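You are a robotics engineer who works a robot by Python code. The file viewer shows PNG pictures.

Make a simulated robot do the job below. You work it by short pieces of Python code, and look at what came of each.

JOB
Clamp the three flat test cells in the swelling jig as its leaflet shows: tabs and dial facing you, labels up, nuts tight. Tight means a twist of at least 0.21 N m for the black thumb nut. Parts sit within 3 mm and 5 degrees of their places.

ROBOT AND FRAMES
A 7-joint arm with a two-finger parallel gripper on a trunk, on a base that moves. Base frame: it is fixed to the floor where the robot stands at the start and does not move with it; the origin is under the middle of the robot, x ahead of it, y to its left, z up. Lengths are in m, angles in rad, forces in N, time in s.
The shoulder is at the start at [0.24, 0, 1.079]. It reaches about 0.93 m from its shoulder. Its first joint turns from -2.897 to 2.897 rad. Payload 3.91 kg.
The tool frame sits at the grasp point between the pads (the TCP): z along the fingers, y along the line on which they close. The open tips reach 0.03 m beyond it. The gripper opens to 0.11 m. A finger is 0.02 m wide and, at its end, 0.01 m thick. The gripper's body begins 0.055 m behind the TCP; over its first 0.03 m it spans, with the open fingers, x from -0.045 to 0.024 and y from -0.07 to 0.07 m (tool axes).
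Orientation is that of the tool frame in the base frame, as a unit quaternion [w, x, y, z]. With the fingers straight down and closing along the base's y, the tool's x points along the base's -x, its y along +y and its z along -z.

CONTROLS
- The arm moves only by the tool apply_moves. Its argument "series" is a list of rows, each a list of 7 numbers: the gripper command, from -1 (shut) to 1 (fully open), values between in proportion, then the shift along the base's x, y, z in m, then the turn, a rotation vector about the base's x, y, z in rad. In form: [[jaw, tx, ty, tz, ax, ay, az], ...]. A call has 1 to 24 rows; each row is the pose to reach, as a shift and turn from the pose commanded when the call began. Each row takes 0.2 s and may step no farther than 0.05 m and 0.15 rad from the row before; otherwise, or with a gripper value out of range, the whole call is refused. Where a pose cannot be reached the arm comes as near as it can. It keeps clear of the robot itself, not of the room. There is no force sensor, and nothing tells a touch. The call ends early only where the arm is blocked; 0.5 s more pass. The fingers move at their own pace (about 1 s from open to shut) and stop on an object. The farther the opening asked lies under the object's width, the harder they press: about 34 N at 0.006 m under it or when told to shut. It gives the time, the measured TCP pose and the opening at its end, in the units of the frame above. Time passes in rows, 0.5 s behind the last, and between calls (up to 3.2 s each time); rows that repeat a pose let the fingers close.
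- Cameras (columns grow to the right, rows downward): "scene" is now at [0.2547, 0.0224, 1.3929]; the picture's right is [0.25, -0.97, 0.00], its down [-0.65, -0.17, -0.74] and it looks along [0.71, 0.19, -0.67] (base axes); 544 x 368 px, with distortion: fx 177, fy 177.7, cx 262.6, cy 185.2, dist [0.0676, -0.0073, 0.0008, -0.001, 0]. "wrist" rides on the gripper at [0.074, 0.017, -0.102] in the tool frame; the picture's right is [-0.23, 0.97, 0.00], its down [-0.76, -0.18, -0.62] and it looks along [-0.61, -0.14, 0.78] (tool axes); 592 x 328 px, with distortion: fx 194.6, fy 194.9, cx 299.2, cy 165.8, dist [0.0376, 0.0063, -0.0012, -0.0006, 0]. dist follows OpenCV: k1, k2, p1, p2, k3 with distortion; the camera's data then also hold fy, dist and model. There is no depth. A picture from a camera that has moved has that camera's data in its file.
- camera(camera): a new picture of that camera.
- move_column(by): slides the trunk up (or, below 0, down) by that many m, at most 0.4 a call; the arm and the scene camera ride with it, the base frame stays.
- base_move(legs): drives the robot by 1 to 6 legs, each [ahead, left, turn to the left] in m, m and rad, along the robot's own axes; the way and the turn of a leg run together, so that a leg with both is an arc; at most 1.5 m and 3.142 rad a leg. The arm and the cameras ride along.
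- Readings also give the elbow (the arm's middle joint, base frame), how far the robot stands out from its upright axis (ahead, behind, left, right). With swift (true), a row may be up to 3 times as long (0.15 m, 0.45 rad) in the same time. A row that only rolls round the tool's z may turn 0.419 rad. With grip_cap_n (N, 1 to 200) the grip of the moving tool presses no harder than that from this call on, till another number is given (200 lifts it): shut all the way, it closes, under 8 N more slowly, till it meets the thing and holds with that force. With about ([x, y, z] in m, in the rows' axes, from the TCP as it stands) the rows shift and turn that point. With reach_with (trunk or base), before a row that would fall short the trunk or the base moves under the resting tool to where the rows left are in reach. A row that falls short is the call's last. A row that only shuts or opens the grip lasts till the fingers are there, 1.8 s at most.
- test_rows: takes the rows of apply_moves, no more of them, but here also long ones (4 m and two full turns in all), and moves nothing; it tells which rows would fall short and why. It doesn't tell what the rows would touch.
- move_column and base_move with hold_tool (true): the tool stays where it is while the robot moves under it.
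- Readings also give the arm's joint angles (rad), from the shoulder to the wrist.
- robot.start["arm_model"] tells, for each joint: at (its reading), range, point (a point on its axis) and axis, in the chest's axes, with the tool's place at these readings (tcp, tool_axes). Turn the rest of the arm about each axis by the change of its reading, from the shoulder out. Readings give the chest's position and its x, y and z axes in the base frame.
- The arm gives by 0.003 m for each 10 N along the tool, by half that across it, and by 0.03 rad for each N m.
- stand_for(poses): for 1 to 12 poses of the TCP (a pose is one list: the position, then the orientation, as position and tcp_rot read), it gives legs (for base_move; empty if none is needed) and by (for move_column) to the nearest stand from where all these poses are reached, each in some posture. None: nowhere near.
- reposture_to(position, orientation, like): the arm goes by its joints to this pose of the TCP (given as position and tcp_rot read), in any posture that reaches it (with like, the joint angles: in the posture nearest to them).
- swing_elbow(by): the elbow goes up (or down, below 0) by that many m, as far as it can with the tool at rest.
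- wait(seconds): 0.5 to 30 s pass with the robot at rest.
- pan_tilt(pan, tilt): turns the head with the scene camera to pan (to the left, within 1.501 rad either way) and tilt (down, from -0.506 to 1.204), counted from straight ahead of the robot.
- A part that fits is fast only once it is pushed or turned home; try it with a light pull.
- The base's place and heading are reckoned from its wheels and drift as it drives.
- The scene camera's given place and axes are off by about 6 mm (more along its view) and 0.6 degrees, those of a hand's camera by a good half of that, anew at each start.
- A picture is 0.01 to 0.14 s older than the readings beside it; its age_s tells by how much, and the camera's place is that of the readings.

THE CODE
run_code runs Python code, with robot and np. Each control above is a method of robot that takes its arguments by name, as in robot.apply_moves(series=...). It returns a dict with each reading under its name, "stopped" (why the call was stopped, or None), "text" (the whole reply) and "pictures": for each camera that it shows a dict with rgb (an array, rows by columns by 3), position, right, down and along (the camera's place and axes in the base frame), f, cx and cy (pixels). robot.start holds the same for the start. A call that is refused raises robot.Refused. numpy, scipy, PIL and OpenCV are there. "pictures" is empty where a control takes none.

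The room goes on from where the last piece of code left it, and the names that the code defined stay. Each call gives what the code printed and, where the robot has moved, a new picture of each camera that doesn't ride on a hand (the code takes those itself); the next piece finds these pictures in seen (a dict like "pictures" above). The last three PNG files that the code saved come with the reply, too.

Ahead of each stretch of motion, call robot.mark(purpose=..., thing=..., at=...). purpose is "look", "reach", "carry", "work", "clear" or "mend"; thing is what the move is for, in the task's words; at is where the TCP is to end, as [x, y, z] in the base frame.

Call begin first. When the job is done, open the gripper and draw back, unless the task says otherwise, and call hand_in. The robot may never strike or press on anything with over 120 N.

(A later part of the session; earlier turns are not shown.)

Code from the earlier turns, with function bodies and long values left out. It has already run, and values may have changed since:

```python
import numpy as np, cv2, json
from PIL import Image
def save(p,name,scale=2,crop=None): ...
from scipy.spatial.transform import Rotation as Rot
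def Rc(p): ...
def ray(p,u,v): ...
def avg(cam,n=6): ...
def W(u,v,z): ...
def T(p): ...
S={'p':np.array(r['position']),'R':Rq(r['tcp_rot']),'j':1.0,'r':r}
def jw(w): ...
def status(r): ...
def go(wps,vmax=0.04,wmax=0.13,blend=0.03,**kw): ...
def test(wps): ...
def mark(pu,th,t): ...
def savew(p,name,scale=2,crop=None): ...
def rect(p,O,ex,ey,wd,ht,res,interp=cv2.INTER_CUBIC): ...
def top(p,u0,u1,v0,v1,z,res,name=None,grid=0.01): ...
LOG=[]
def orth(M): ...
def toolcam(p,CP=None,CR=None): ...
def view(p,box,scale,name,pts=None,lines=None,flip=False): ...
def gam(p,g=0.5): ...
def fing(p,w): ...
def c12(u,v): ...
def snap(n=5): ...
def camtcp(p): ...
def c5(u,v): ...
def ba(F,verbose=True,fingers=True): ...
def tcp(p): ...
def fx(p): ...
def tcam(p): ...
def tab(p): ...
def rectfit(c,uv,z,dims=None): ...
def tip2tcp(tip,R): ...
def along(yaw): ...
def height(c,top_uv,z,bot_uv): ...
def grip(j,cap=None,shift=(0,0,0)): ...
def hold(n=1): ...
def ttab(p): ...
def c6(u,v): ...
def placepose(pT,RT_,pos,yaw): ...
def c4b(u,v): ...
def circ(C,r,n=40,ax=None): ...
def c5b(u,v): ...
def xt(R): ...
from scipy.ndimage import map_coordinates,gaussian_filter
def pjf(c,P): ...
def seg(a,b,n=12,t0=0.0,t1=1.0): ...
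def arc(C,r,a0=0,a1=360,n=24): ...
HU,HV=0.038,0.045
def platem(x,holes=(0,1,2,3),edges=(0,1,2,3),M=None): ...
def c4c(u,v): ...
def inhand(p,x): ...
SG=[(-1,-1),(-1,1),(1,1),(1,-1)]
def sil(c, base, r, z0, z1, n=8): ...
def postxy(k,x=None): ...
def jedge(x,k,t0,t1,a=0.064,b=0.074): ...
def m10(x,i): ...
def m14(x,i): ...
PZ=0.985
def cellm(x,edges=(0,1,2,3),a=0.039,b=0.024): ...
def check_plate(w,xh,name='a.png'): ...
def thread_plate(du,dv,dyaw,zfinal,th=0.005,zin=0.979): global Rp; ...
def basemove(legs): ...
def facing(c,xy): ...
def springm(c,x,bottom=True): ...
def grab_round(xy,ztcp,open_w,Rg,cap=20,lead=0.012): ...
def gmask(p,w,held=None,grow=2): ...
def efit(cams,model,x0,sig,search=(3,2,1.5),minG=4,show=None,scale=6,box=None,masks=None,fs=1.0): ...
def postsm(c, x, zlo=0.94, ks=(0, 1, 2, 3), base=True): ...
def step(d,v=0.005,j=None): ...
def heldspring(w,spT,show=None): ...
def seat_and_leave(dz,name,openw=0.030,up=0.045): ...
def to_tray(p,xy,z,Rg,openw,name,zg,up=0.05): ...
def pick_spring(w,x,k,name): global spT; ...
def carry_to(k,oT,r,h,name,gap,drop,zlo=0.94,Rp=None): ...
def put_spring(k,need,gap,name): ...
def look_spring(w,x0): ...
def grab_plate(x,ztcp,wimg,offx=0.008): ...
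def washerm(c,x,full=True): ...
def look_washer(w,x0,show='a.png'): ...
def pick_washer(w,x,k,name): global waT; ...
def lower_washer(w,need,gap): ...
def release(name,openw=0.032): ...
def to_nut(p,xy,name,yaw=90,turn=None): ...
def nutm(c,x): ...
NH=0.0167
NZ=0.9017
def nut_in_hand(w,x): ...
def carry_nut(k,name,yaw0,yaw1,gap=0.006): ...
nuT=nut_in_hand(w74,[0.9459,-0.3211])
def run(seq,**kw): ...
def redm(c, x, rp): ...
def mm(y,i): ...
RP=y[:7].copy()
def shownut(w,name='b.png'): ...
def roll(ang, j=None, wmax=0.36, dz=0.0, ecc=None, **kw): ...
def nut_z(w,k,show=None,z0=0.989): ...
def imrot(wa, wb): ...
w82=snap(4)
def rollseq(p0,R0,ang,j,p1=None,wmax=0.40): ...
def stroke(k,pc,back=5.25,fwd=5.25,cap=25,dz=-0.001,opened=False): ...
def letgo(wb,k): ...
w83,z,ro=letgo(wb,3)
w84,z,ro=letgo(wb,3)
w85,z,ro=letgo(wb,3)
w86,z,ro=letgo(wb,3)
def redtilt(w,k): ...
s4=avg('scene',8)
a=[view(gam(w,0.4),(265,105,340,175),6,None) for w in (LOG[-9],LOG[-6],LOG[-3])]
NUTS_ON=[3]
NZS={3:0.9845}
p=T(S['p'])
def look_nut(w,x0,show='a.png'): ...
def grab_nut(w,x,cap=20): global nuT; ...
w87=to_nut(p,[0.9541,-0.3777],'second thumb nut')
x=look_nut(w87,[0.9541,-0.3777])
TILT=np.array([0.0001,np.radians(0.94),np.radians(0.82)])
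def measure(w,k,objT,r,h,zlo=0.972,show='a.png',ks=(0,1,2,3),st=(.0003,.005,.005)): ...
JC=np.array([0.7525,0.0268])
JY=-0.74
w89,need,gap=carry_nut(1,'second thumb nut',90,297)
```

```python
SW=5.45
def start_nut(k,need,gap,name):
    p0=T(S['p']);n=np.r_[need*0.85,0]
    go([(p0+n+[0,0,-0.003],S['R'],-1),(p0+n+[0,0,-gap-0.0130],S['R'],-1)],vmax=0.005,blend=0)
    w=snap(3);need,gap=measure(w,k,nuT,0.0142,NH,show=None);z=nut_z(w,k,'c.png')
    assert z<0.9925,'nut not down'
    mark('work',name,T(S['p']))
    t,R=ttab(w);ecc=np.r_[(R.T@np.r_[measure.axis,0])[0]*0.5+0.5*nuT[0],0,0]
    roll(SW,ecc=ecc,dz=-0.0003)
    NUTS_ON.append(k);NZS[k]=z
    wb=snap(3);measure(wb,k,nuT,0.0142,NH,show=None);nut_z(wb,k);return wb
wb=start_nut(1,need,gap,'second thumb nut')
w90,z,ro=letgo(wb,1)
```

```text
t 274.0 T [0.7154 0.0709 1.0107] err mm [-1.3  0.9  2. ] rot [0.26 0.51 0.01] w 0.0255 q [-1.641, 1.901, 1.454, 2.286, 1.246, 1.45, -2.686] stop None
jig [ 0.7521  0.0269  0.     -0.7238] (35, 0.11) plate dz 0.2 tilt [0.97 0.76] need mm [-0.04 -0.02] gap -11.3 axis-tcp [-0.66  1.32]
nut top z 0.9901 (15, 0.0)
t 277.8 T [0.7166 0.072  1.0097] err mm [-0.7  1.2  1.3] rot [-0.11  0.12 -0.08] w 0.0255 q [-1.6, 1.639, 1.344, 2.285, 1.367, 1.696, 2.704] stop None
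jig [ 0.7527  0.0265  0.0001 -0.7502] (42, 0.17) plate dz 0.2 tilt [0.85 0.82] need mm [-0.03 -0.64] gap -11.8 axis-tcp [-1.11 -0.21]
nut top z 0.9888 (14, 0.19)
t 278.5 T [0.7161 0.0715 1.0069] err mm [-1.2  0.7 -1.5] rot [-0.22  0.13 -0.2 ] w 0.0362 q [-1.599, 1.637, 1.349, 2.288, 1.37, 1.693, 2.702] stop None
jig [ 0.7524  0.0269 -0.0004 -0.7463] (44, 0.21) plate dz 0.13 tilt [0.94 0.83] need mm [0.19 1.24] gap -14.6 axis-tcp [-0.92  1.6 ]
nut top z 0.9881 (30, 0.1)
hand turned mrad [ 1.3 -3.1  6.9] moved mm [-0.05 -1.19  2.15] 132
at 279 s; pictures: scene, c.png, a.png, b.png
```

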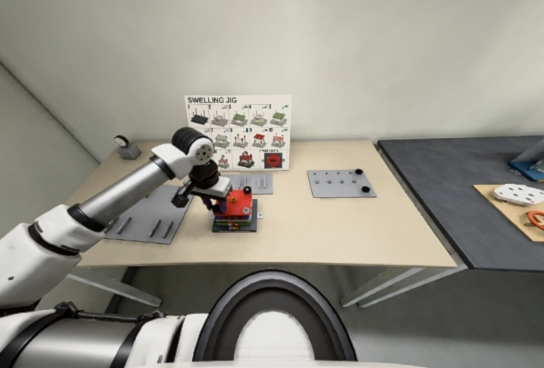

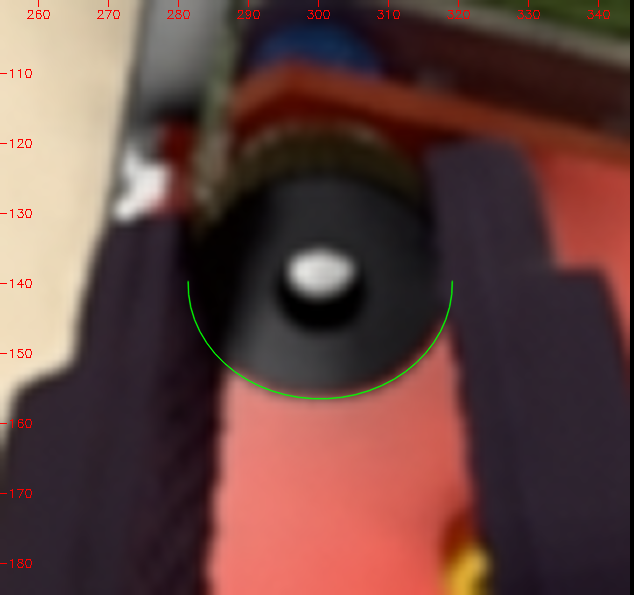

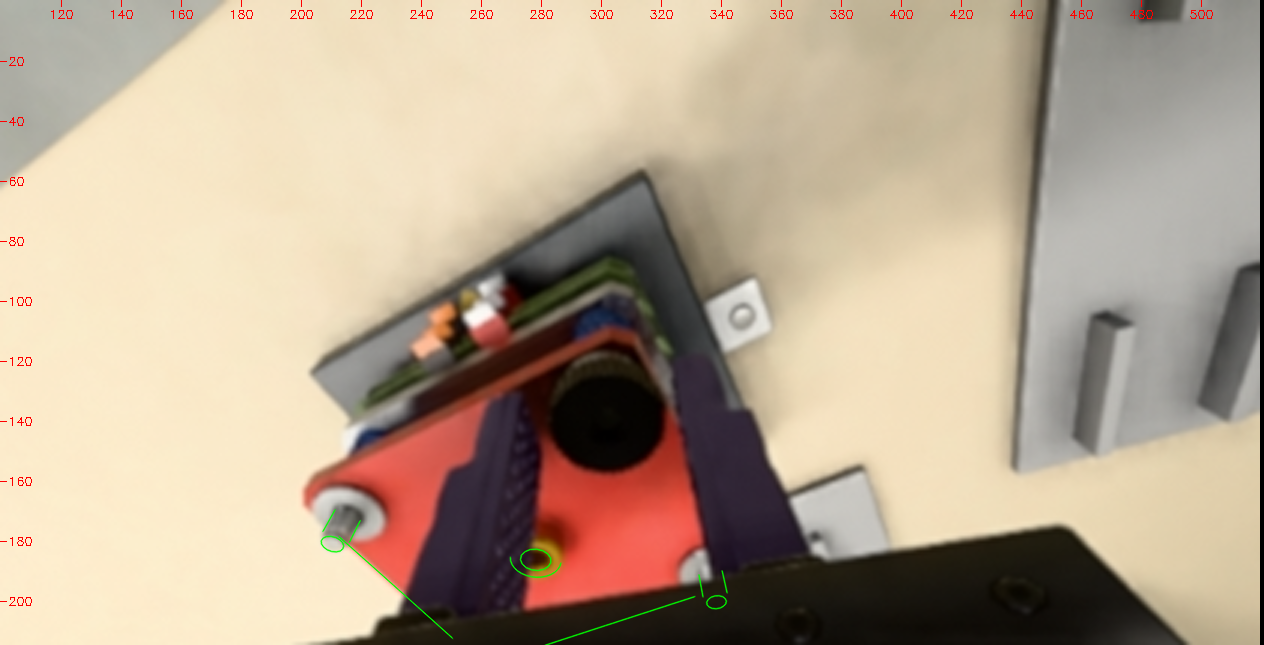

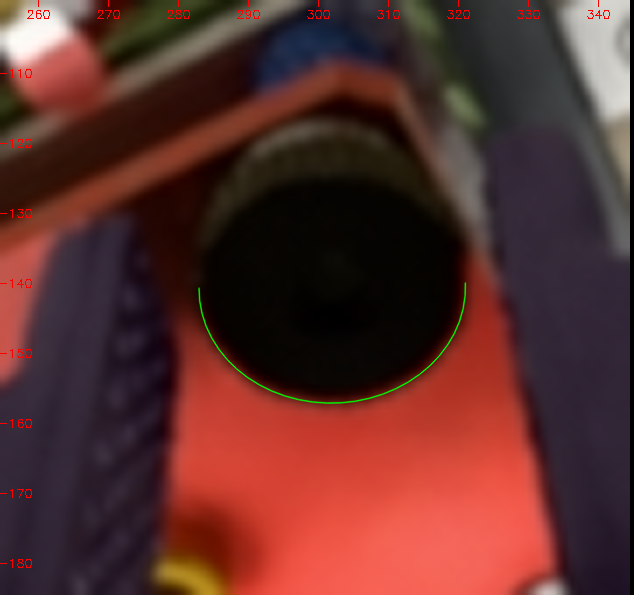

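```python
def stroke(k,pc,back=None,fwd=None,cap=20,dz=-0.001,opened=False):
    back=SW if back is None else back;fwd=SW if fwd is None else fwd
    seq=[] if opened else [(S['p'],S['R'],jw(0.036))]
    seq+=rollseq(S['p'],S['R'],-back,jw(0.036),W(*pc));seq.append((seq[-1][0],seq[-1][1],-1))
    run(seq,grip_cap_n=cap)
    wa=snap(3);measure(wa,k,nuT,0.0142,NH,show=None);za=nut_z(wa,k)
    run(rollseq(S['p'],S['R'],fwd,-1,S['p']+[0,0,dz],0.37))
    wb=snap(4);measure(wb,k,nuT,0.0142,NH,show=None);zb=nut_z(wb,k);return wa,wb
PC=np.array([0.7159,0.0715,1.0085])
wa,wb=stroke(1,PC,opened=True)
wa,wb=stroke(1,PC-[0,0,0.0011])
w91,z,ro=letgo(wb,1)
```

```text
t 282.8 T [0.7152 0.0723 1.0087] err mm [-0.7  0.8  0.2] rot [0.21 0.15 0.27] w 0.0254 q [-1.646, 1.887, 1.456, 2.29, 1.257, 1.452, -2.686] stop None
jig [ 0.7522  0.0261  0.0002 -0.7331] (32, 0.13) plate dz 0.23 tilt [0.99 0.71] need mm [ 0.75 -1.17] gap -14.3 axis-tcp [ 0.25 -0.04]
nut top z 0.9891 (15, 0.1)
t 286.5 T [0.714  0.0726 1.0068] err mm [-1.9  1.1 -0.7] rot [-0.22  0.24 -0.55] w 0.0254 q [-1.606, 1.641, 1.353, 2.29, 1.37, 1.688, 2.714] stop None
jig [ 0.752   0.0266 -0.0001 -0.7555] (40, 0.15) plate dz 0.18 tilt [0.86 0.84] need mm [ 1.19 -0.61] gap -15.6 axis-tcp [ 0.04 -0.24]
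nut top z 0.9874 (15, 0.09)
t 291.4 T [0.7147 0.0718 1.0065] err mm [-1.2  0.3 -0.9] rot [-0.05  0.15  0.16] w 0.0254 q [-1.646, 1.89, 1.457, 2.288, 1.253, 1.449, -2.684] stop None
jig [ 0.7526  0.0265  0.0001 -0.7353] (32, 0.15) plate dz 0.19 tilt [0.97 0.75] need mm [ 0.41 -0.7 ] gap -15.0 axis-tcp [-0.1   0.44]
nut top z 0.9879 (15, 0.09)
t 295.1 T [0.7158 0.0729 1.006 ] err mm [-0.1  1.4 -0.4] rot [ 0.01  0.23 -0.31] w 0.0253 q [-1.592, 1.587, 1.335, 2.29, 1.4, 1.74, 2.7] stop None
jig [ 0.7522  0.0271 -0.0003 -0.7612] (38, 0.17) plate dz 0.12 tilt [0.92 0.79] need mm [ 0.83 -0.9 ] gap -15.5 axis-tcp [-0.36 -0.43]
nut top z 0.9867 (15, 0.29)
t 295.8 T [0.7145 0.071  1.0069] err mm [-1.4 -0.5  0.5] rot [ 0.01  0.23 -0.08] w 0.0362 q [-1.59, 1.587, 1.335, 2.292, 1.398, 1.738, 2.691] stop None
jig [ 0.7519  0.0263  0.0002 -0.7381] (42, 0.16) plate dz 0.11 tilt [0.89 0.83] need mm [1.15 0.64] gap -15.7 axis-tcp [-0.05  1.04]
nut top z 0.9858 (30, 0.2)
hand turned mrad [ 0.2  0.1 -3. ] moved mm [-0.53 -1.34  0.03] 130
at 296 s; pictures: scene, a.png, b.png
```

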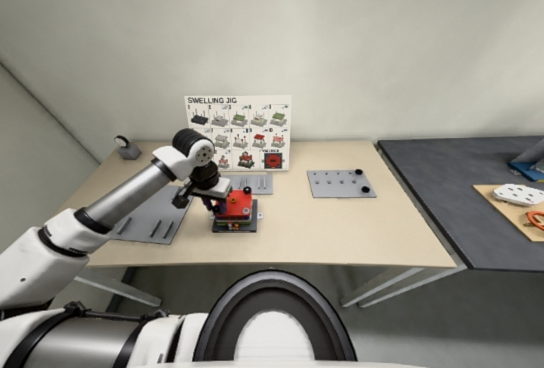

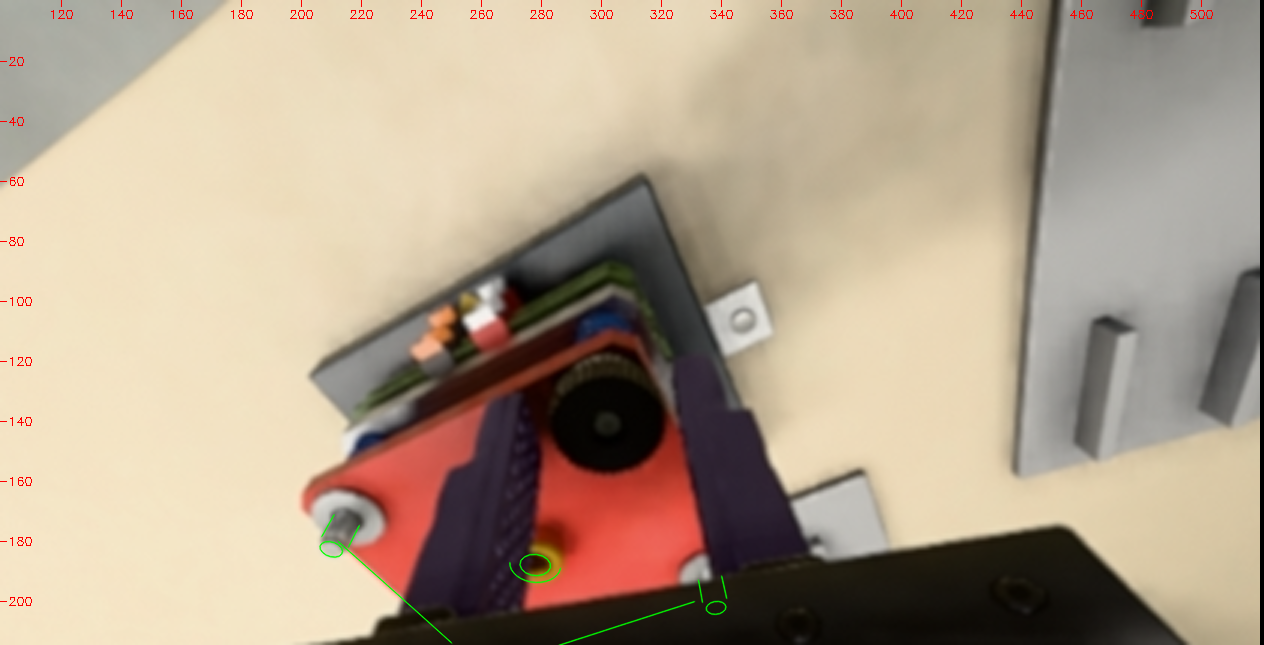

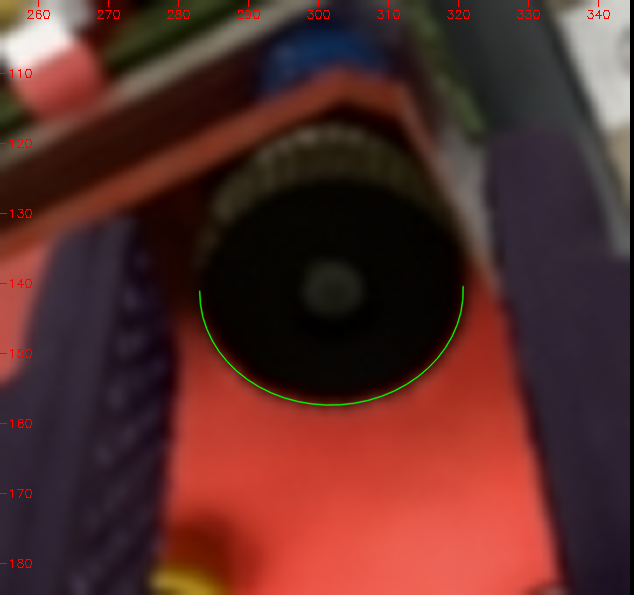

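```python
wa,wb=stroke(1,PC+[0.0003,0.0003,-0.0021],opened=True)
w92,z,ro=letgo(wb,1)
def side(ws,box,sc,name,g=0.6): Image.fromarray(np.concatenate([view(gam(w,g),box,sc,None) for w in ws],1)).save(name)
side([w90,w91,w92],(265,75,345,170),6,'c.png')
```

```text
t 300.1 T [0.7158 0.0714 1.0052] err mm [-0.4 -0.4 -1.2] rot [0.   0.26 0.01] w 0.0252 q [-1.649, 1.925, 1.475, 2.29, 1.237, 1.414, -2.672] stop None
jig [ 0.7525  0.0274 -0.0002 -0.7244] (32, 0.21) plate dz 0.17 tilt [0.97 0.76] need mm [-0.21 -0.24] gap -16.2 axis-tcp [-0.72  0.9 ]
nut top z 0.9871 (14, 0.11)
t 303.7 T [0.7153 0.0728 1.0057] err mm [-0.9  1.   0.3] rot [0.01 0.23 0.15] w 0.0254 q [-1.597, 1.607, 1.346, 2.292, 1.391, 1.717, 2.695] stop None
jig [ 0.7522  0.0271 -0.0003 -0.7521] (39, 0.2) plate dz 0.04 tilt [1.   0.77] need mm [ 0.93 -0.52] gap -16.2 axis-tcp [-0.21 -0.  ]
nut top z 0.9854 (15, 0.12)
t 304.7 T [0.7162 0.0727 1.0061] err mm [0.  0.9 0.7] rot [ 0.01  0.11 -0.08] w 0.0366 q [-1.595, 1.607, 1.346, 2.293, 1.391, 1.717, 2.693] stop None
jig [ 0.7524  0.0275 -0.0001 -0.7297] (43, 0.17) plate dz -0.0 tilt [0.95 0.81] need mm [0.75 0.63] gap -16.4 axis-tcp [-0.43  1.09]
nut top z 0.9853 (30, 0.1)
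hand turned mrad [ 0.5 -0.4  3.7] moved mm [-0.39 -1.1   0.1 ] 136
at 305 s; pictures: scene, a.png, b.png, c.png
```

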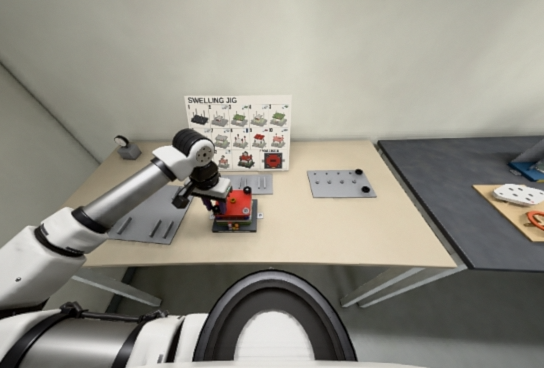

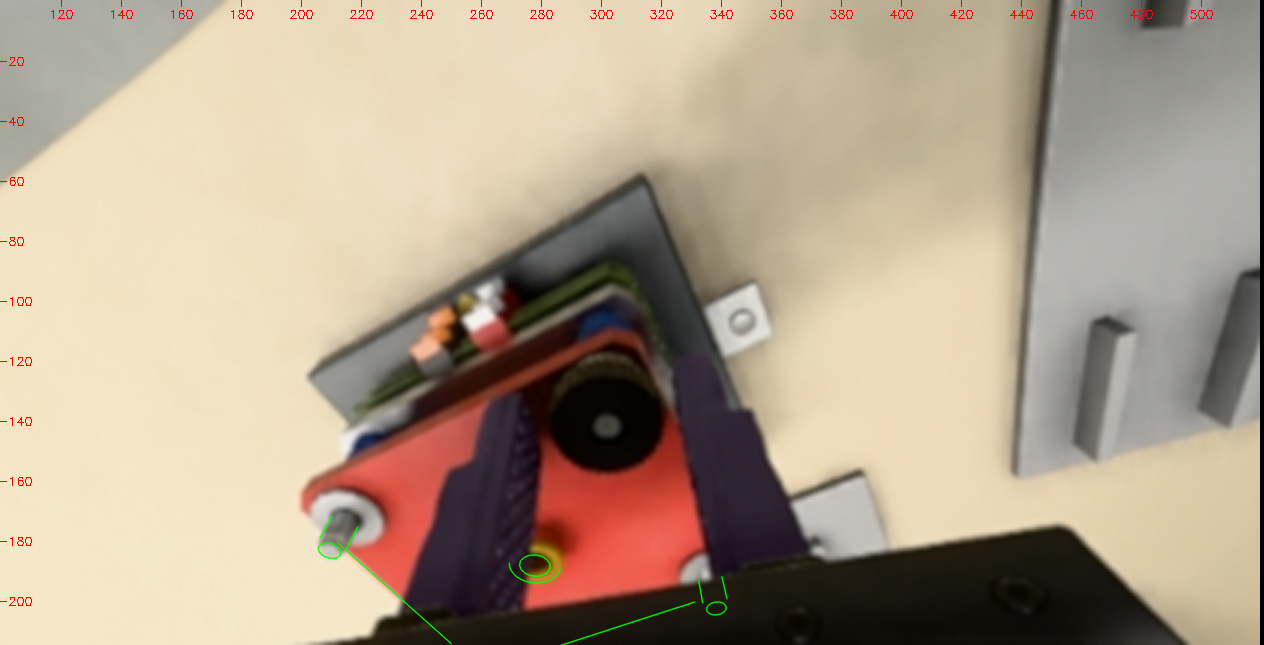

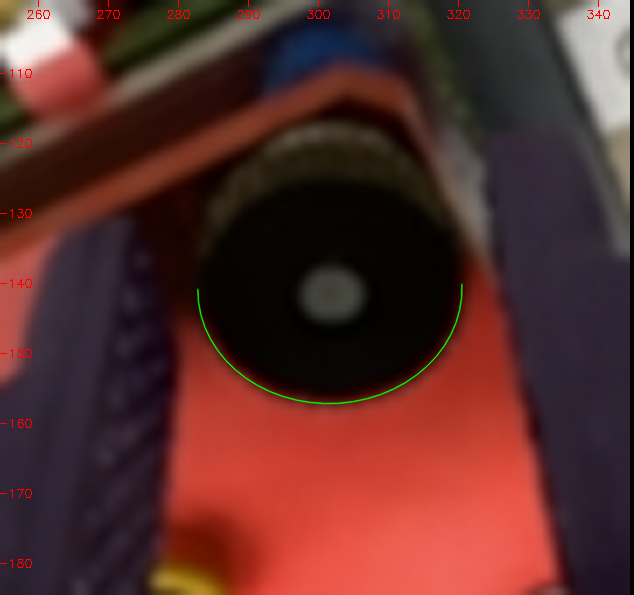

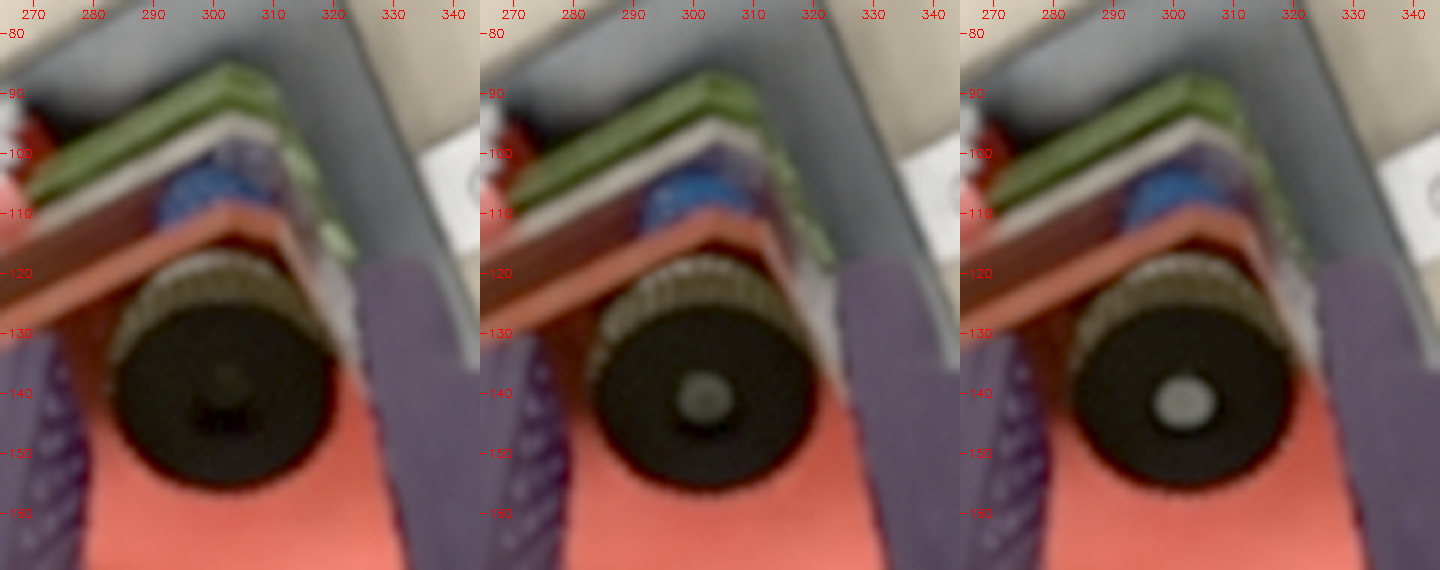

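```python
TILT=np.zeros(3)
for w,k in ((w82,3),(w85,3),(w86,3),(w89,1),(w90,1),(w92,1)):
    no=NUTS_ON;NUTS_ON=[] if k==3 else [3]
    measure(w,k,nuT,0.0165,0.02,show=None,st=(.001,.02,.02));NUTS_ON=no
def blink(wa,wb,z,name,box=(0.69,0.82,-0.045,0.10),dx=(0,0)):
    ims=[]
    for w in (wa,wb):
        ims.append(top(fx(w),*box,z,0.0002,None,0))
    return ims
a,b=blink(w85,w86,0.968,None)
Image.fromarray(np.concatenate([a,b],1)).save('a.png')
side([w85,w86],(200,0,470,170),3,'c.png',1.0)
```

```text
jig [ 0.753   0.0267 -0.0003 -0.6719] (120, 0.11) plate dz -0.0 tilt [0.09 0.37] need mm [ 2.63 -1.41] gap -19.2 axis-tcp [ 1.48 -1.03]
jig [ 0.7525  0.0274 -0.0005 -0.6712] (119, 0.1) plate dz 0.0 tilt [0.06 0.32] need mm [ 1.65 -0.52] gap -20.5 axis-tcp [ 0.26 -0.08]
jig [ 0.7522  0.0265 -0.0006 -0.621 ] (125, 0.11) plate dz 0.05 tilt [0.83 0.77] need mm [1.39 0.76] gap -21.5 axis-tcp [0.21 1.38]
jig [ 0.7531  0.0276 -0.0001 -0.7448] (43, 0.18) plate dz -0.08 tilt [0.32 0.1 ] need mm [ 0.8  -0.82] gap 3.0 axis-tcp [0.2  0.45]
jig [ 0.7524  0.0269 -0.0004 -0.7441] (47, 0.24) plate dz 0.04 tilt [0.68 0.23] need mm [0.22 1.21] gap -17.9 axis-tcp [-0.9   1.57]
jig [ 0.7524  0.0274 -0.     -0.737 ] (44, 0.18) plate dz -0.58 tilt [0.28 0.04] need mm [0.8  0.57] gap -19.7 axis-tcp [-0.39  1.03]
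at 305 s; pictures: a.png, c.png
```

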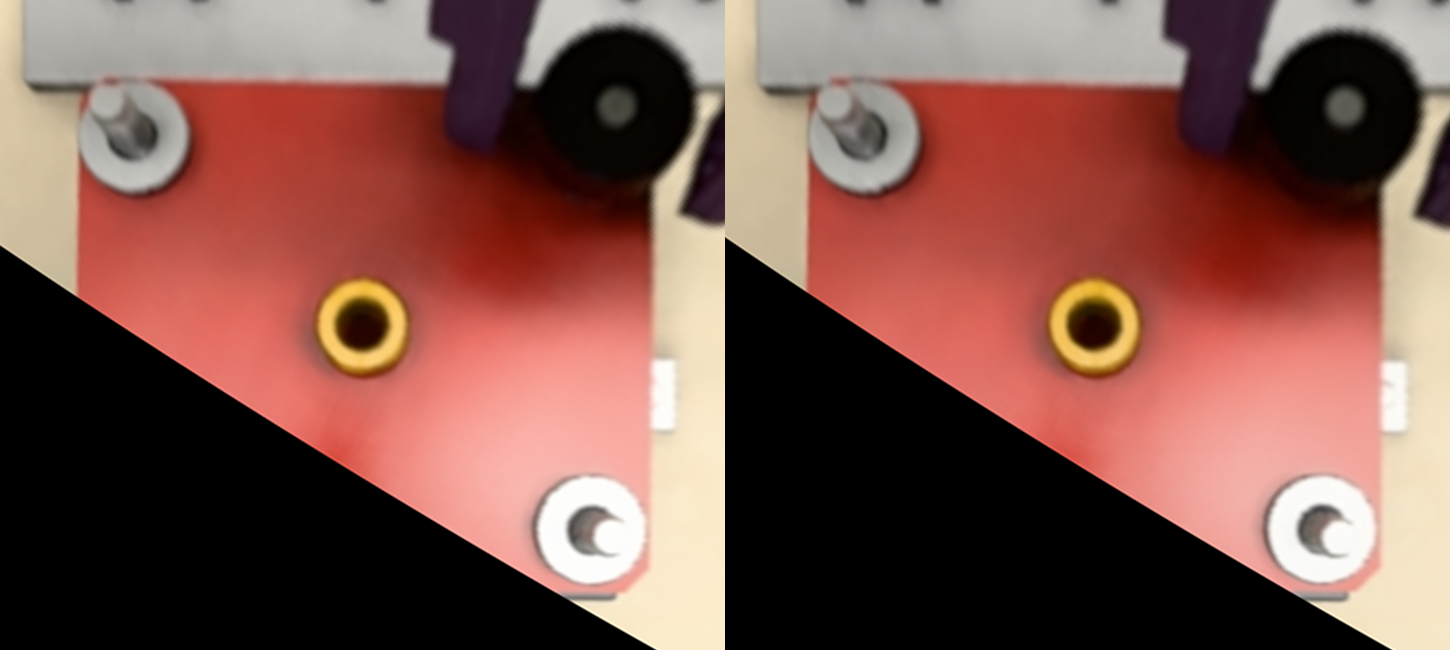

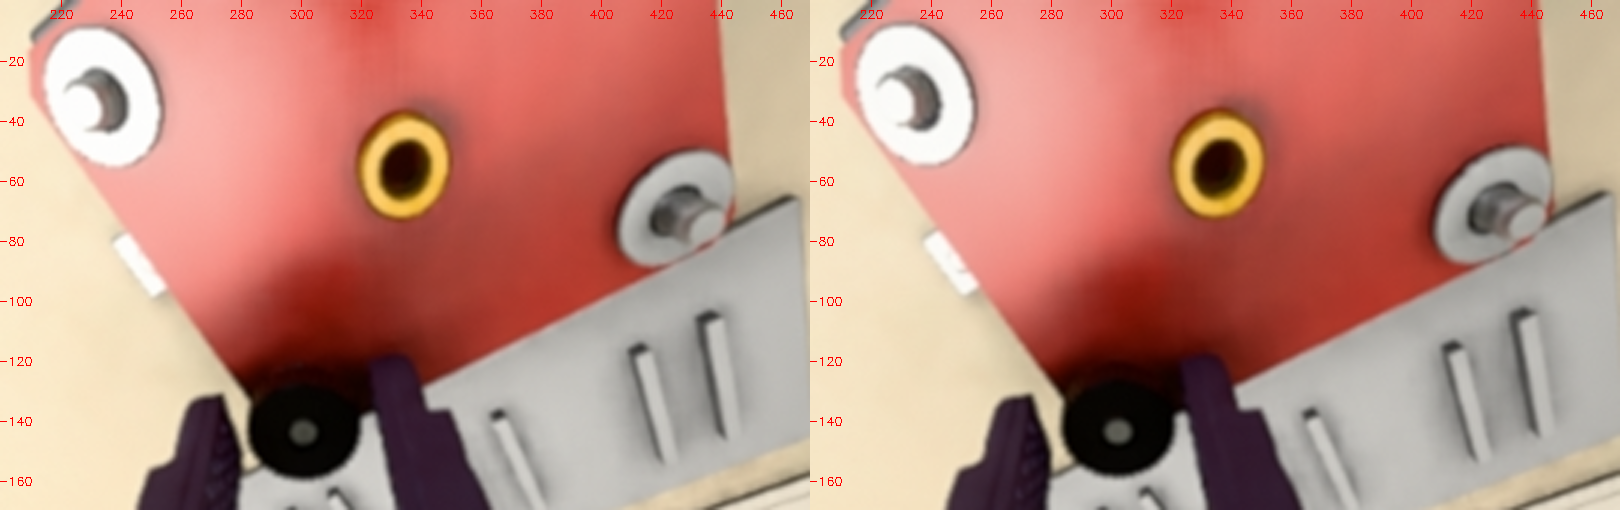

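```python
wa,wb=stroke(1,PC+[0.0002,0.0008,-0.0031],opened=True,dz=-0.0008)
w93,z,ro=letgo(wb,1)
side([w91,w92,w93],(265,75,345,170),6,'c.png')
measure(w93,1,nuT,0.0165,0.02,show=None,st=(.001,.02,.02))
```

```text
t 309.0 T [0.7159 0.0725 1.0053] err mm [-0.2  0.2 -0.1] rot [-0.15 -0.05  0.27] w 0.0257 q [-1.649, 1.894, 1.463, 2.292, 1.255, 1.438, -2.684] stop None
jig [ 0.7525  0.0271 -0.0001 -0.7545] (26, 0.22) plate dz -0.15 tilt [-0.05  0.13] need mm [ 0.46 -0.95] gap -16.6 axis-tcp [0.08 0.12]
nut top z 0.986 (15, 0.1)
t 312.9 T [0.7159 0.0721 1.0044] err mm [-0.2 -0.2 -0.2] rot [ 0.02  0.34 -0.55] w 0.0255 q [-1.593, 1.597, 1.337, 2.288, 1.389, 1.733, 2.704] stop None
jig [ 0.7527  0.0275 -0.0002 -0.7165] (37, 0.19) plate dz -0.27 tilt [ 0.25 -0.06] need mm [0.75 0.06] gap -17.0 axis-tcp [-0.55  0.56]
nut top z 0.9851 (15, 0.2)
t 313.7 T [0.7156 0.0734 1.0044] err mm [-0.5  1.1 -0.2] rot [-0.1   0.23  0.03] w 0.0362 q [-1.595, 1.599, 1.337, 2.286, 1.391, 1.733, 2.698] stop None
jig [ 0.7525  0.0278 -0.0006 -0.7212] (43, 0.2) plate dz -0.3 tilt [ 0.26 -0.07] need mm [ 0.61 -0.9 ] gap -17.3 axis-tcp [-0.67 -0.39]
nut top z 0.9852 (25, 0.3)
hand turned mrad [-0.6 -0.1 -9.1] moved mm [ 0.4   1.2  -0.06] 129
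jig [ 0.7525  0.0277 -0.0003 -0.7416] (42, 0.15) plate dz -0.66 tilt [ 0.46 -0.1 ] need mm [ 0.73 -1.01] gap -20.8 axis-tcp [-0.58 -0.48]
at 314 s; pictures: scene, a.png, b.png, c.png
```

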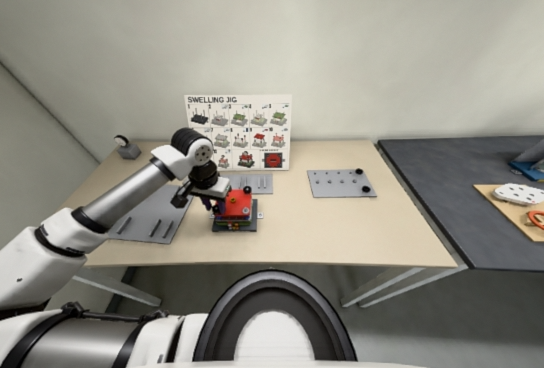

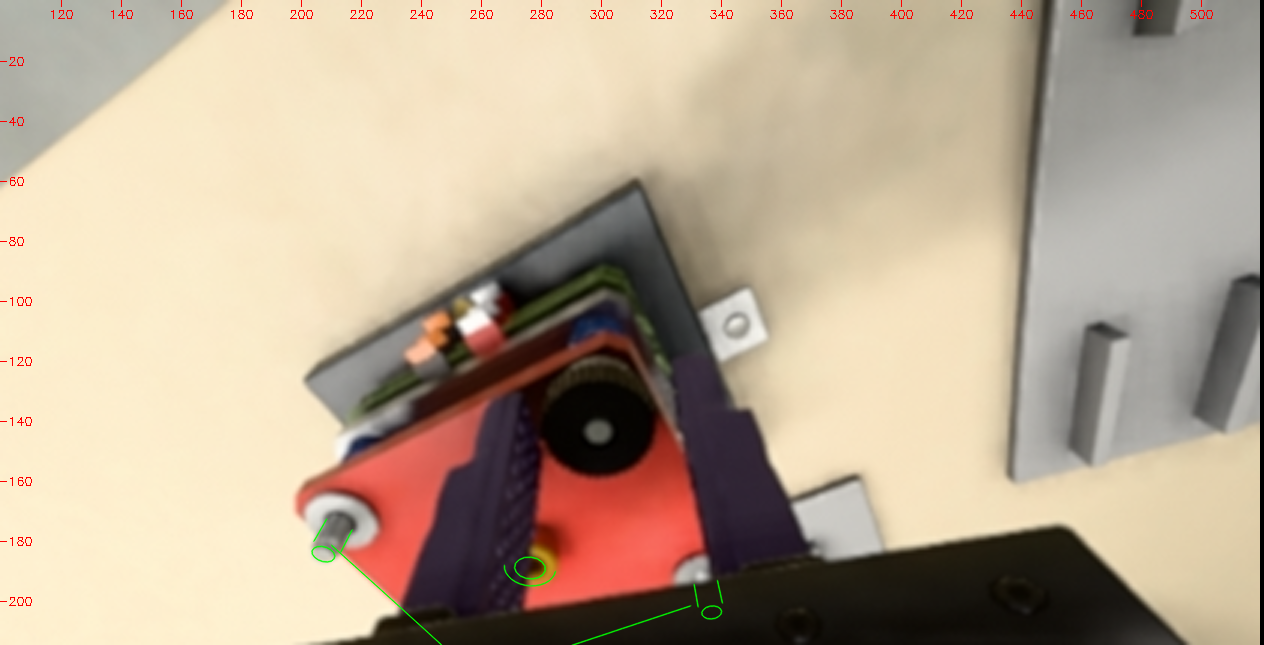

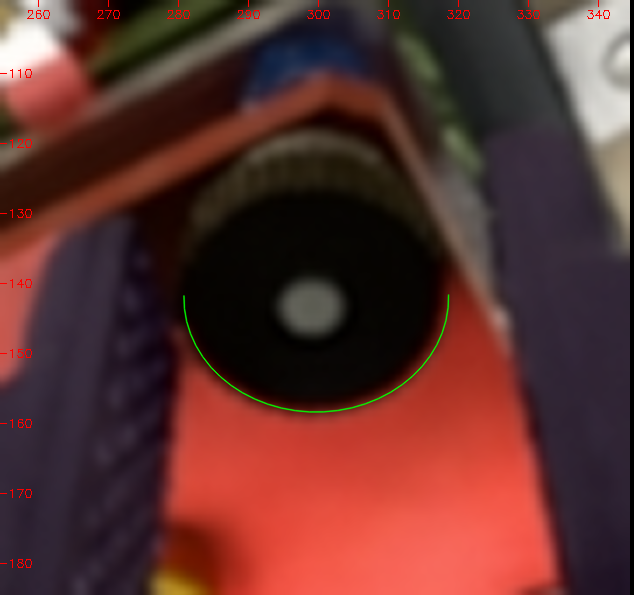

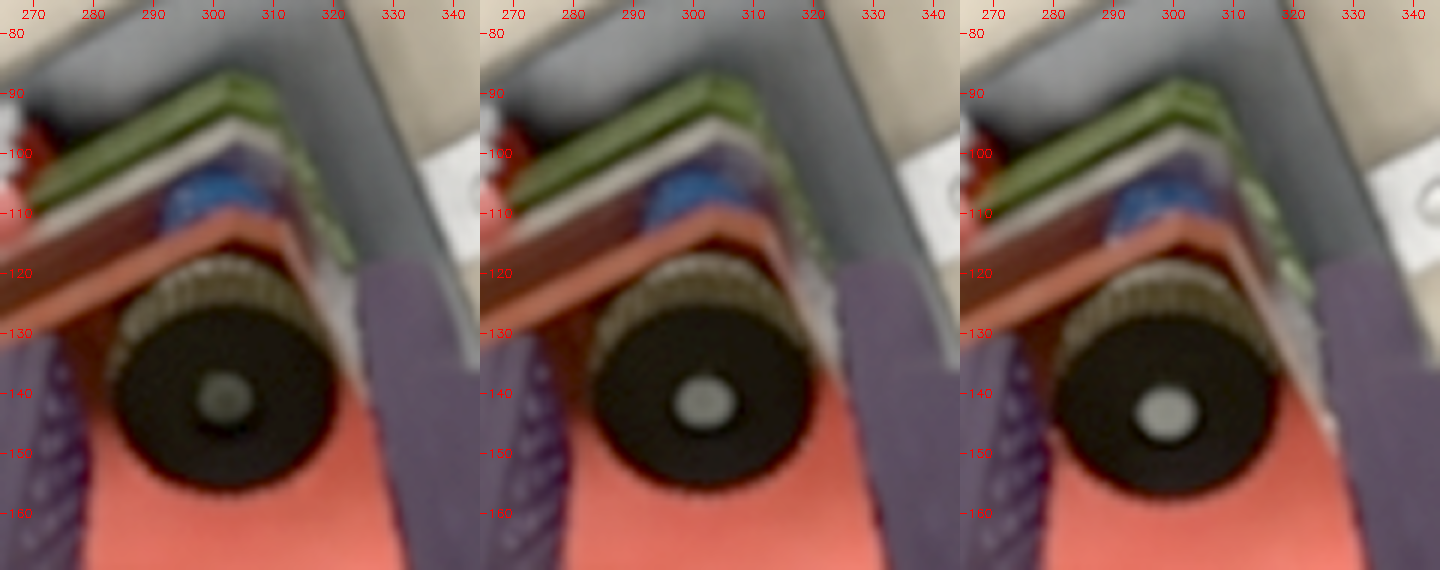

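```python
def nut_rel(w,k,show=None):
    c=tab(w);t,R=ttab(w);b=postxy(k);mk=gmask(w,w['w'],grow=1)
    # bright tip: centroid of the disc
    x,e=efit([c],lambda x,i:[arc((x[0],x[1],0.9853),x[2],facing(c,b)+80,facing(c,b)+280,30)],[b[0],b[1],0.0139],[.003,.003,.0003],search=(5,2,1.2),masks=[mk],minG=2)
    uv=pjf(c,[x[0],x[1],0.9853])[0];u0,v0=int(round(uv[0])),int(round(uv[1]))
    g=w['rgb'][v0-9:v0+10,u0-9:u0+10].astype(float).mean(2);g=cv2.resize(g,None,fx=8,fy=8,interpolation=cv2.INTER_CUBIC)
    lo=np.percentile(g,35);hi=np.percentile(g,96);m=g>(lo+hi)/2;yy,xx=np.nonzero(m)
    cu,cv_=u0-9+(xx.mean()+0.5)/8-0.5,v0-9+(yy.mean()+0.5)/8-0.5
    o,d=ray(c,cu,cv_);s=((x[:2]-o[:2])@d[:2])/(d[:2]@d[:2]);ztip=(o+s*d)[2]
    print('nut top over tip mm',round((0.9853-ztip)*1e3,2),'r',round(x[2]*1e3,2),'area',round(m.sum()/64,1),'bright',round(hi));return 0.9853-ztip
for w in (w83,w84,w85,w86): nut_rel(w,3)
for w in (w91,w92,w93): nut_rel(w,1)
```

```text
nut top over tip mm 3.57 r 14.13 area 43.0 bright 10
nut top over tip mm 2.64 r 13.95 area 50.9 bright 28
nut top over tip mm 0.84 r 13.8 area 53.2 bright 67
nut top over tip mm -0.43 r 13.74 area 53.6 bright 89
nut top over tip mm 2.09 r 14.07 area 48.5 bright 28
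nut top over tip mm 0.39 r 13.91 area 51.3 bright 63
nut top over tip mm -0.41 r 13.83 area 51.8 bright 90
at 314 s; pictures: none, as the robot has not moved
```

```python
wa,wb=stroke(1,PC+[0.0,0.0006,-0.0039],opened=True,dz=-0.0004)
hold(1);wc=snap(3);imrot(wb,wc)
w94,z,ro=letgo(wc,1);nut_rel(w94,1)
side([w92,w93,w94],(265,75,345,170),6,'c.png')
measure(w94,1,nuT,0.0165,0.02,show=None,st=(.001,.02,.02))
```

```text
t 318.0 T [0.7152 0.0719 1.004 ] err mm [-0.7 -0.2 -0.6] rot [-0.15  0.21  0.16] w 0.0254 q [-1.649, 1.93, 1.484, 2.293, 1.241, 1.401, -2.674] stop None
jig [ 0.7521  0.0263  0.     -0.7512] (24, 0.28) plate dz -0.09 tilt [-0.03  0.08] need mm [-0.14 -0.5 ] gap -18.4 axis-tcp [-0.61  0.61]
nut top z 0.9863 (14, 0.08)
t 322.1 T [0.7152 0.0721 1.0042] err mm [-0.7  0.   0. ] rot [-0.1   0.23 -0.2 ] w 0.0254 q [-1.6, 1.623, 1.351, 2.29, 1.382, 1.707, 2.705] stop None
jig [ 0.7522  0.0275 -0.0004 -0.725 ] (35, 0.2) plate dz -0.28 tilt [ 0.27 -0.07] need mm [ 1.38 -0.52] gap -17.6 axis-tcp [0.05 0.03]
nut top z 0.9852 (15, 0.09)
t 322.4 T [0.7152 0.0721 1.0042] err mm [-0.7  0.   0. ] rot [-0.1   0.23 -0.08] w 0.0253 q [-1.6, 1.623, 1.351, 2.29, 1.381, 1.707, 2.702] stop None
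hand turned mrad [-0.   0.6 -2.5] moved mm [-0.07 -0.04  0.  ] 132
t 323.2 T [0.7152 0.0721 1.0042] err mm [-0.7  0.   0. ] rot [-0.1   0.23 -0.08] w 0.0363 q [-1.6, 1.623, 1.351, 2.29, 1.381, 1.707, 2.702] stop None
jig [ 0.7525  0.0275 -0.0002 -0.7145] (41, 0.19) plate dz -0.29 tilt [ 0.21 -0.07] need mm [ 1.19 -0.02] gap -18.0 axis-tcp [-0.14  0.5 ]
nut top z 0.9854 (30, 0.25)
hand turned mrad [ 0.1  0.6 -0. ] moved mm [-0.03  0.02 -0.08] 142
nut top over tip mm -0.34 r 13.9 area 53.3 bright 87
jig [ 0.7525  0.0273 -0.     -0.7286] (42, 0.12) plate dz -0.88 tilt [ 0.13 -0.05] need mm [ 1.25 -0.13] gap -21.5 axis-tcp [-0.1  0.4]
at 323 s; pictures: scene, a.png, b.png, c.png
```

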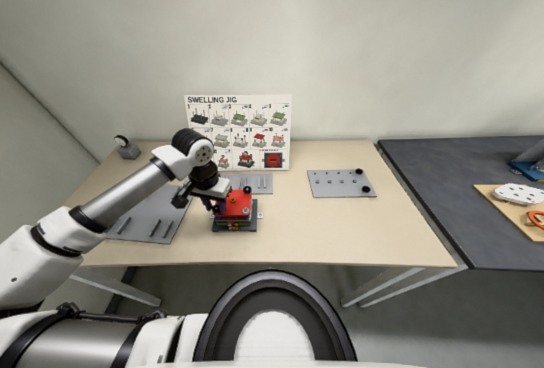

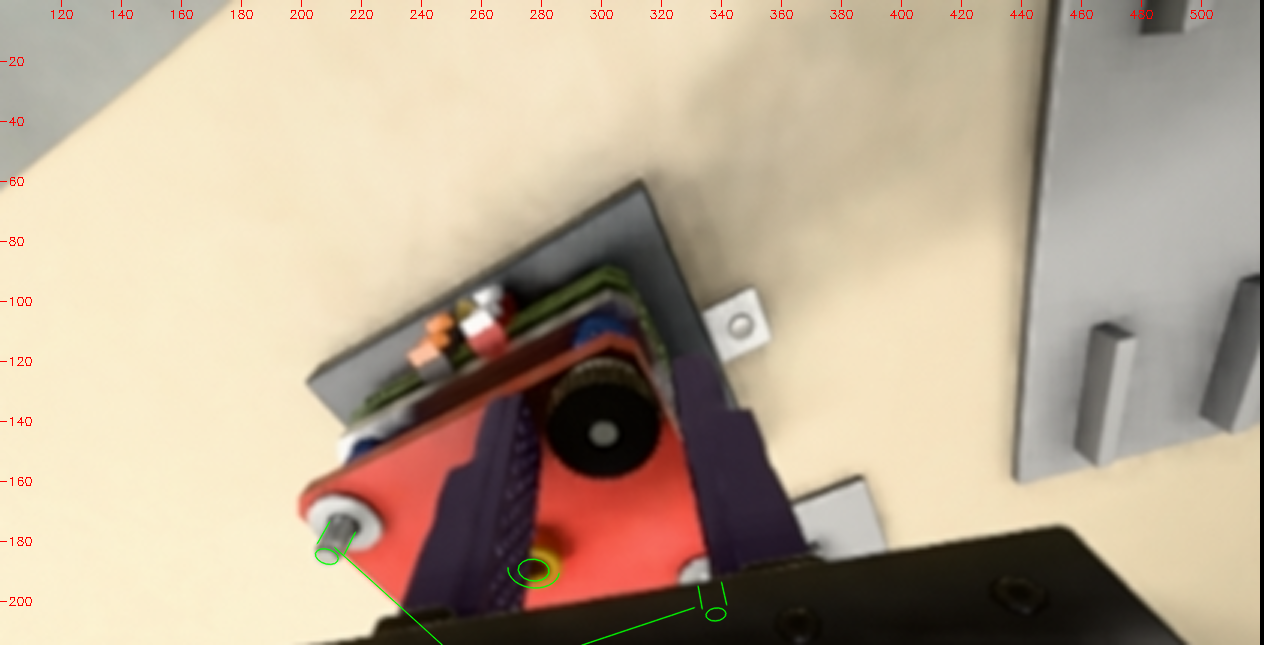

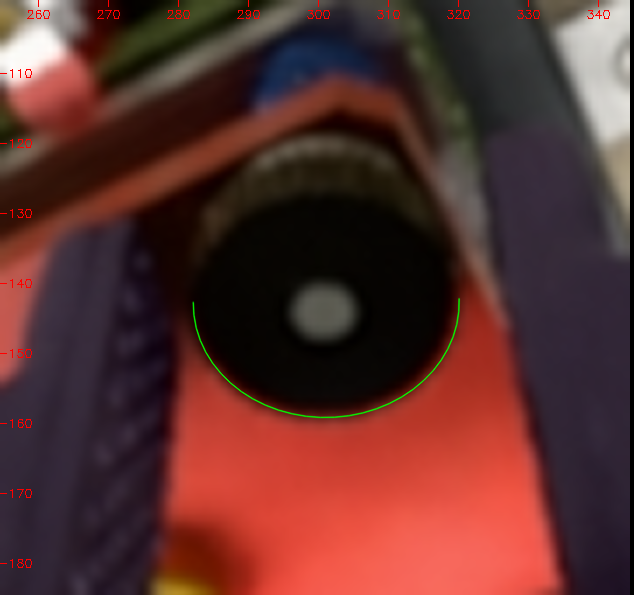

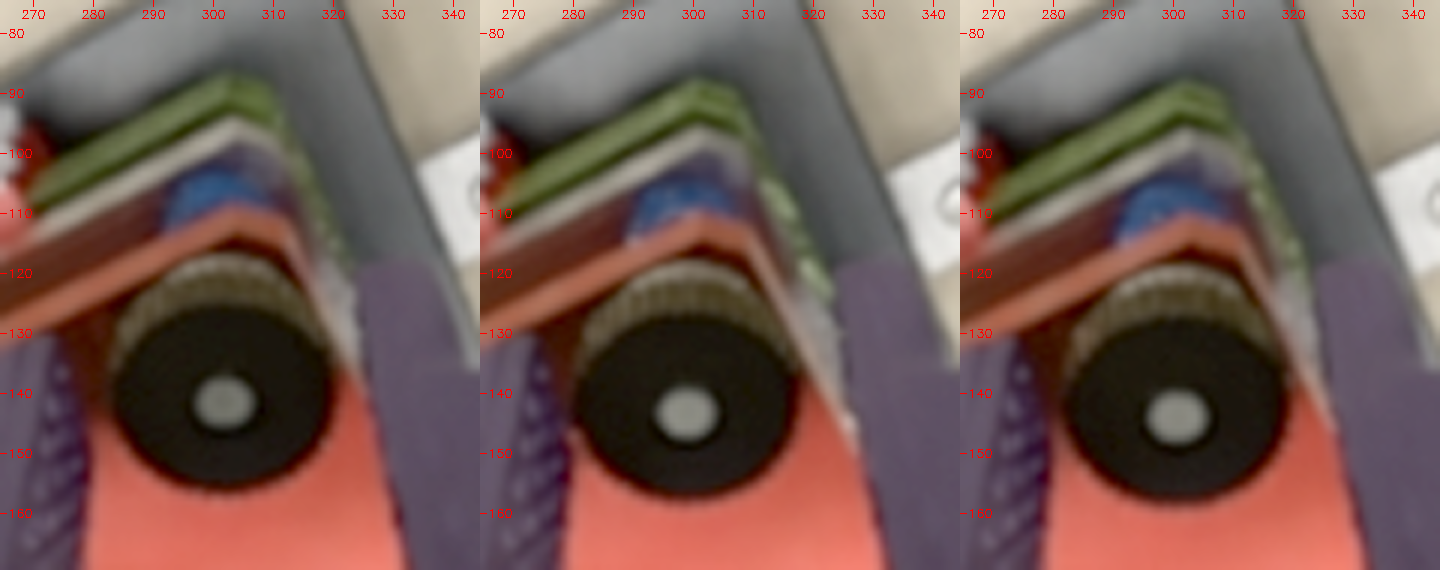

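```python
def knurl(w,k,zt=0.9853,N=None):
    c=tab(w);b=postxy(k);mk=gmask(w,w['w'],grow=1)
    x,e=efit([c],lambda x,i:[arc((x[0],x[1],zt),x[2],facing(c,b)+80,facing(c,b)+280,30)],[b[0],b[1],0.0139],[.003,.003,.0001],search=(5,2,1.2),masks=[mk],minG=2)
    f=facing(c,b);A=np.radians(f+np.arange(-55,55,0.5));g=w['rgb'].astype(float).sum(2);rowsv=[]
    for dz in np.arange(0.001,0.0075,0.0005):
        P=pjf(c,np.c_[x[0]+0.014*np.cos(A),x[1]+0.014*np.sin(A),np.full(len(A),zt-dz)]);rowsv.append(map_coordinates(g,[P[:,1],P[:,0]],order=3))
    I=np.array(rowsv);s=I[2:-2].mean(0);s=(s-gaussian_filter(s,14))*np.hanning(len(s))
    Ns=np.arange(16,70);amp=np.array([np.sum(s*np.exp(-1j*n*A)) for n in Ns])
    n=N or Ns[np.abs(amp).argmax()];a=amp[n-16]
    print('ridges',Ns[np.abs(amp).argmax()],'amp',round(abs(a)/len(s),2),'phase deg of pitch',round(np.degrees(np.angle(a))),'nut angle mod pitch',round(-np.degrees(np.angle(a))/n,2));return I
Is=[knurl(w,1,z) for w,z in ((w90,0.9888),(w91,0.9867),(w92,0.9856),(w93,0.985),(w94,0.985))]
im=np.concatenate([np.pad((I-I.mean())/I.std(),((0,2),(0,0))) for I in Is],0)
Image.fromarray(cv2.resize(np.clip(128+50*im,0,255).astype(np.uint8),None,fx=5,fy=8,interpolation=cv2.INTER_NEAREST)).save('a.png')
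```

```text
ridges 34 amp 1.1 phase deg of pitch -12 nut angle mod pitch 0.34
ridges 32 amp 1.7 phase deg of pitch -16 nut angle mod pitch 0.51
ridges 33 amp 0.99 phase deg of pitch -23 nut angle mod pitch 0.7
ridges 33 amp 1.32 phase deg of pitch 70 nut angle mod pitch -2.14
ridges 33 amp 1.35 phase deg of pitch 48 nut angle mod pitch -1.44
at 323 s; pictures: a.png
```

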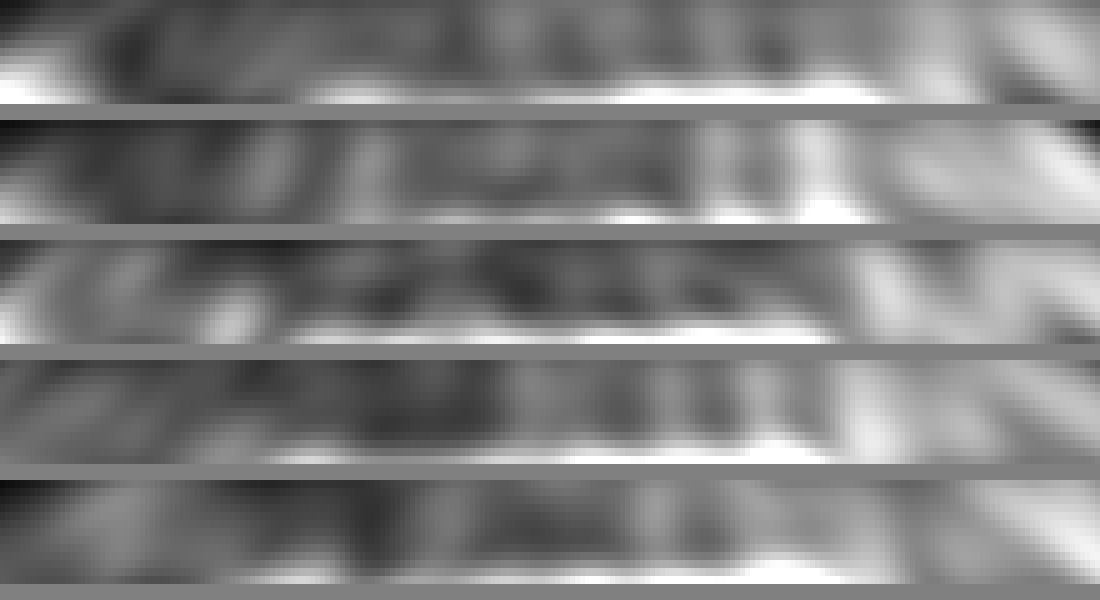

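```python
NZS[1]=0.985;NZS[3]=0.985;TILT=np.array([-0.0004,0.003,0.0])
p=T(S['p']);OFF=np.array([0.0005,-0.0007,0.0])
mark('clear','second thumb nut',p+[0,0,0.032])
w95=to_nut(p,[0.954,-0.4785],'third thumb nut');x=look_nut(w95,[0.954,-0.4785])
w96=grab_nut(w95,x)
w97,need,gap=carry_nut(2,'third thumb nut',90,298)
```

```text
t 327.4 T [ 0.9525 -0.4789  0.9441] err mm [-2.   0.3 -0.9] rot [-0.06 -0.25 -0.01] w 0.0412 q [0.19, 1.71, 1.799, 0.89, 1.319, 1.48, 0.518] stop None
[ 0.9531 -0.4788  0.9017  0.0079  0.0139  0.0043] (54, 0.1)
[ 0.001   0.0009 -0.0421]
t 328.6 T [ 0.9549 -0.4773  0.9221] err mm [-0.6  1.  -0.3] rot [-0.06 -0.25 -0.01] w 0.0404 q [0.194, 1.679, 1.813, 0.883, 1.335, 1.452, 0.524] stop None
t 330.0 T [ 0.9549 -0.4773  0.9222] err mm [-0.6  1.  -0.2] rot [-0.06 -0.25 -0.01] w 0.0254 q [0.192, 1.679, 1.813, 0.883, 1.335, 1.452, 0.524] stop None
in hand [0.0003 0.0002 0.0198] 0.0254
t 336.8 T [0.7917 0.0713 1.0276] err mm [0.2 1.1 0.1] rot [ 0.1   0.21 -0.12] w 0.0254 q [-1.442, 1.899, 1.485, 2.054, 1.241, 1.497, -2.67] stop None
jig [ 0.753   0.0264 -0.0007 -0.7066] (99, 0.11) plate dz -0.67 tilt [0.16 0.16] need mm [ 0.37 -0.42] gap 6.2 axis-tcp [0.31 0.11]
at 337 s; pictures: scene, b.png, a.png
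```

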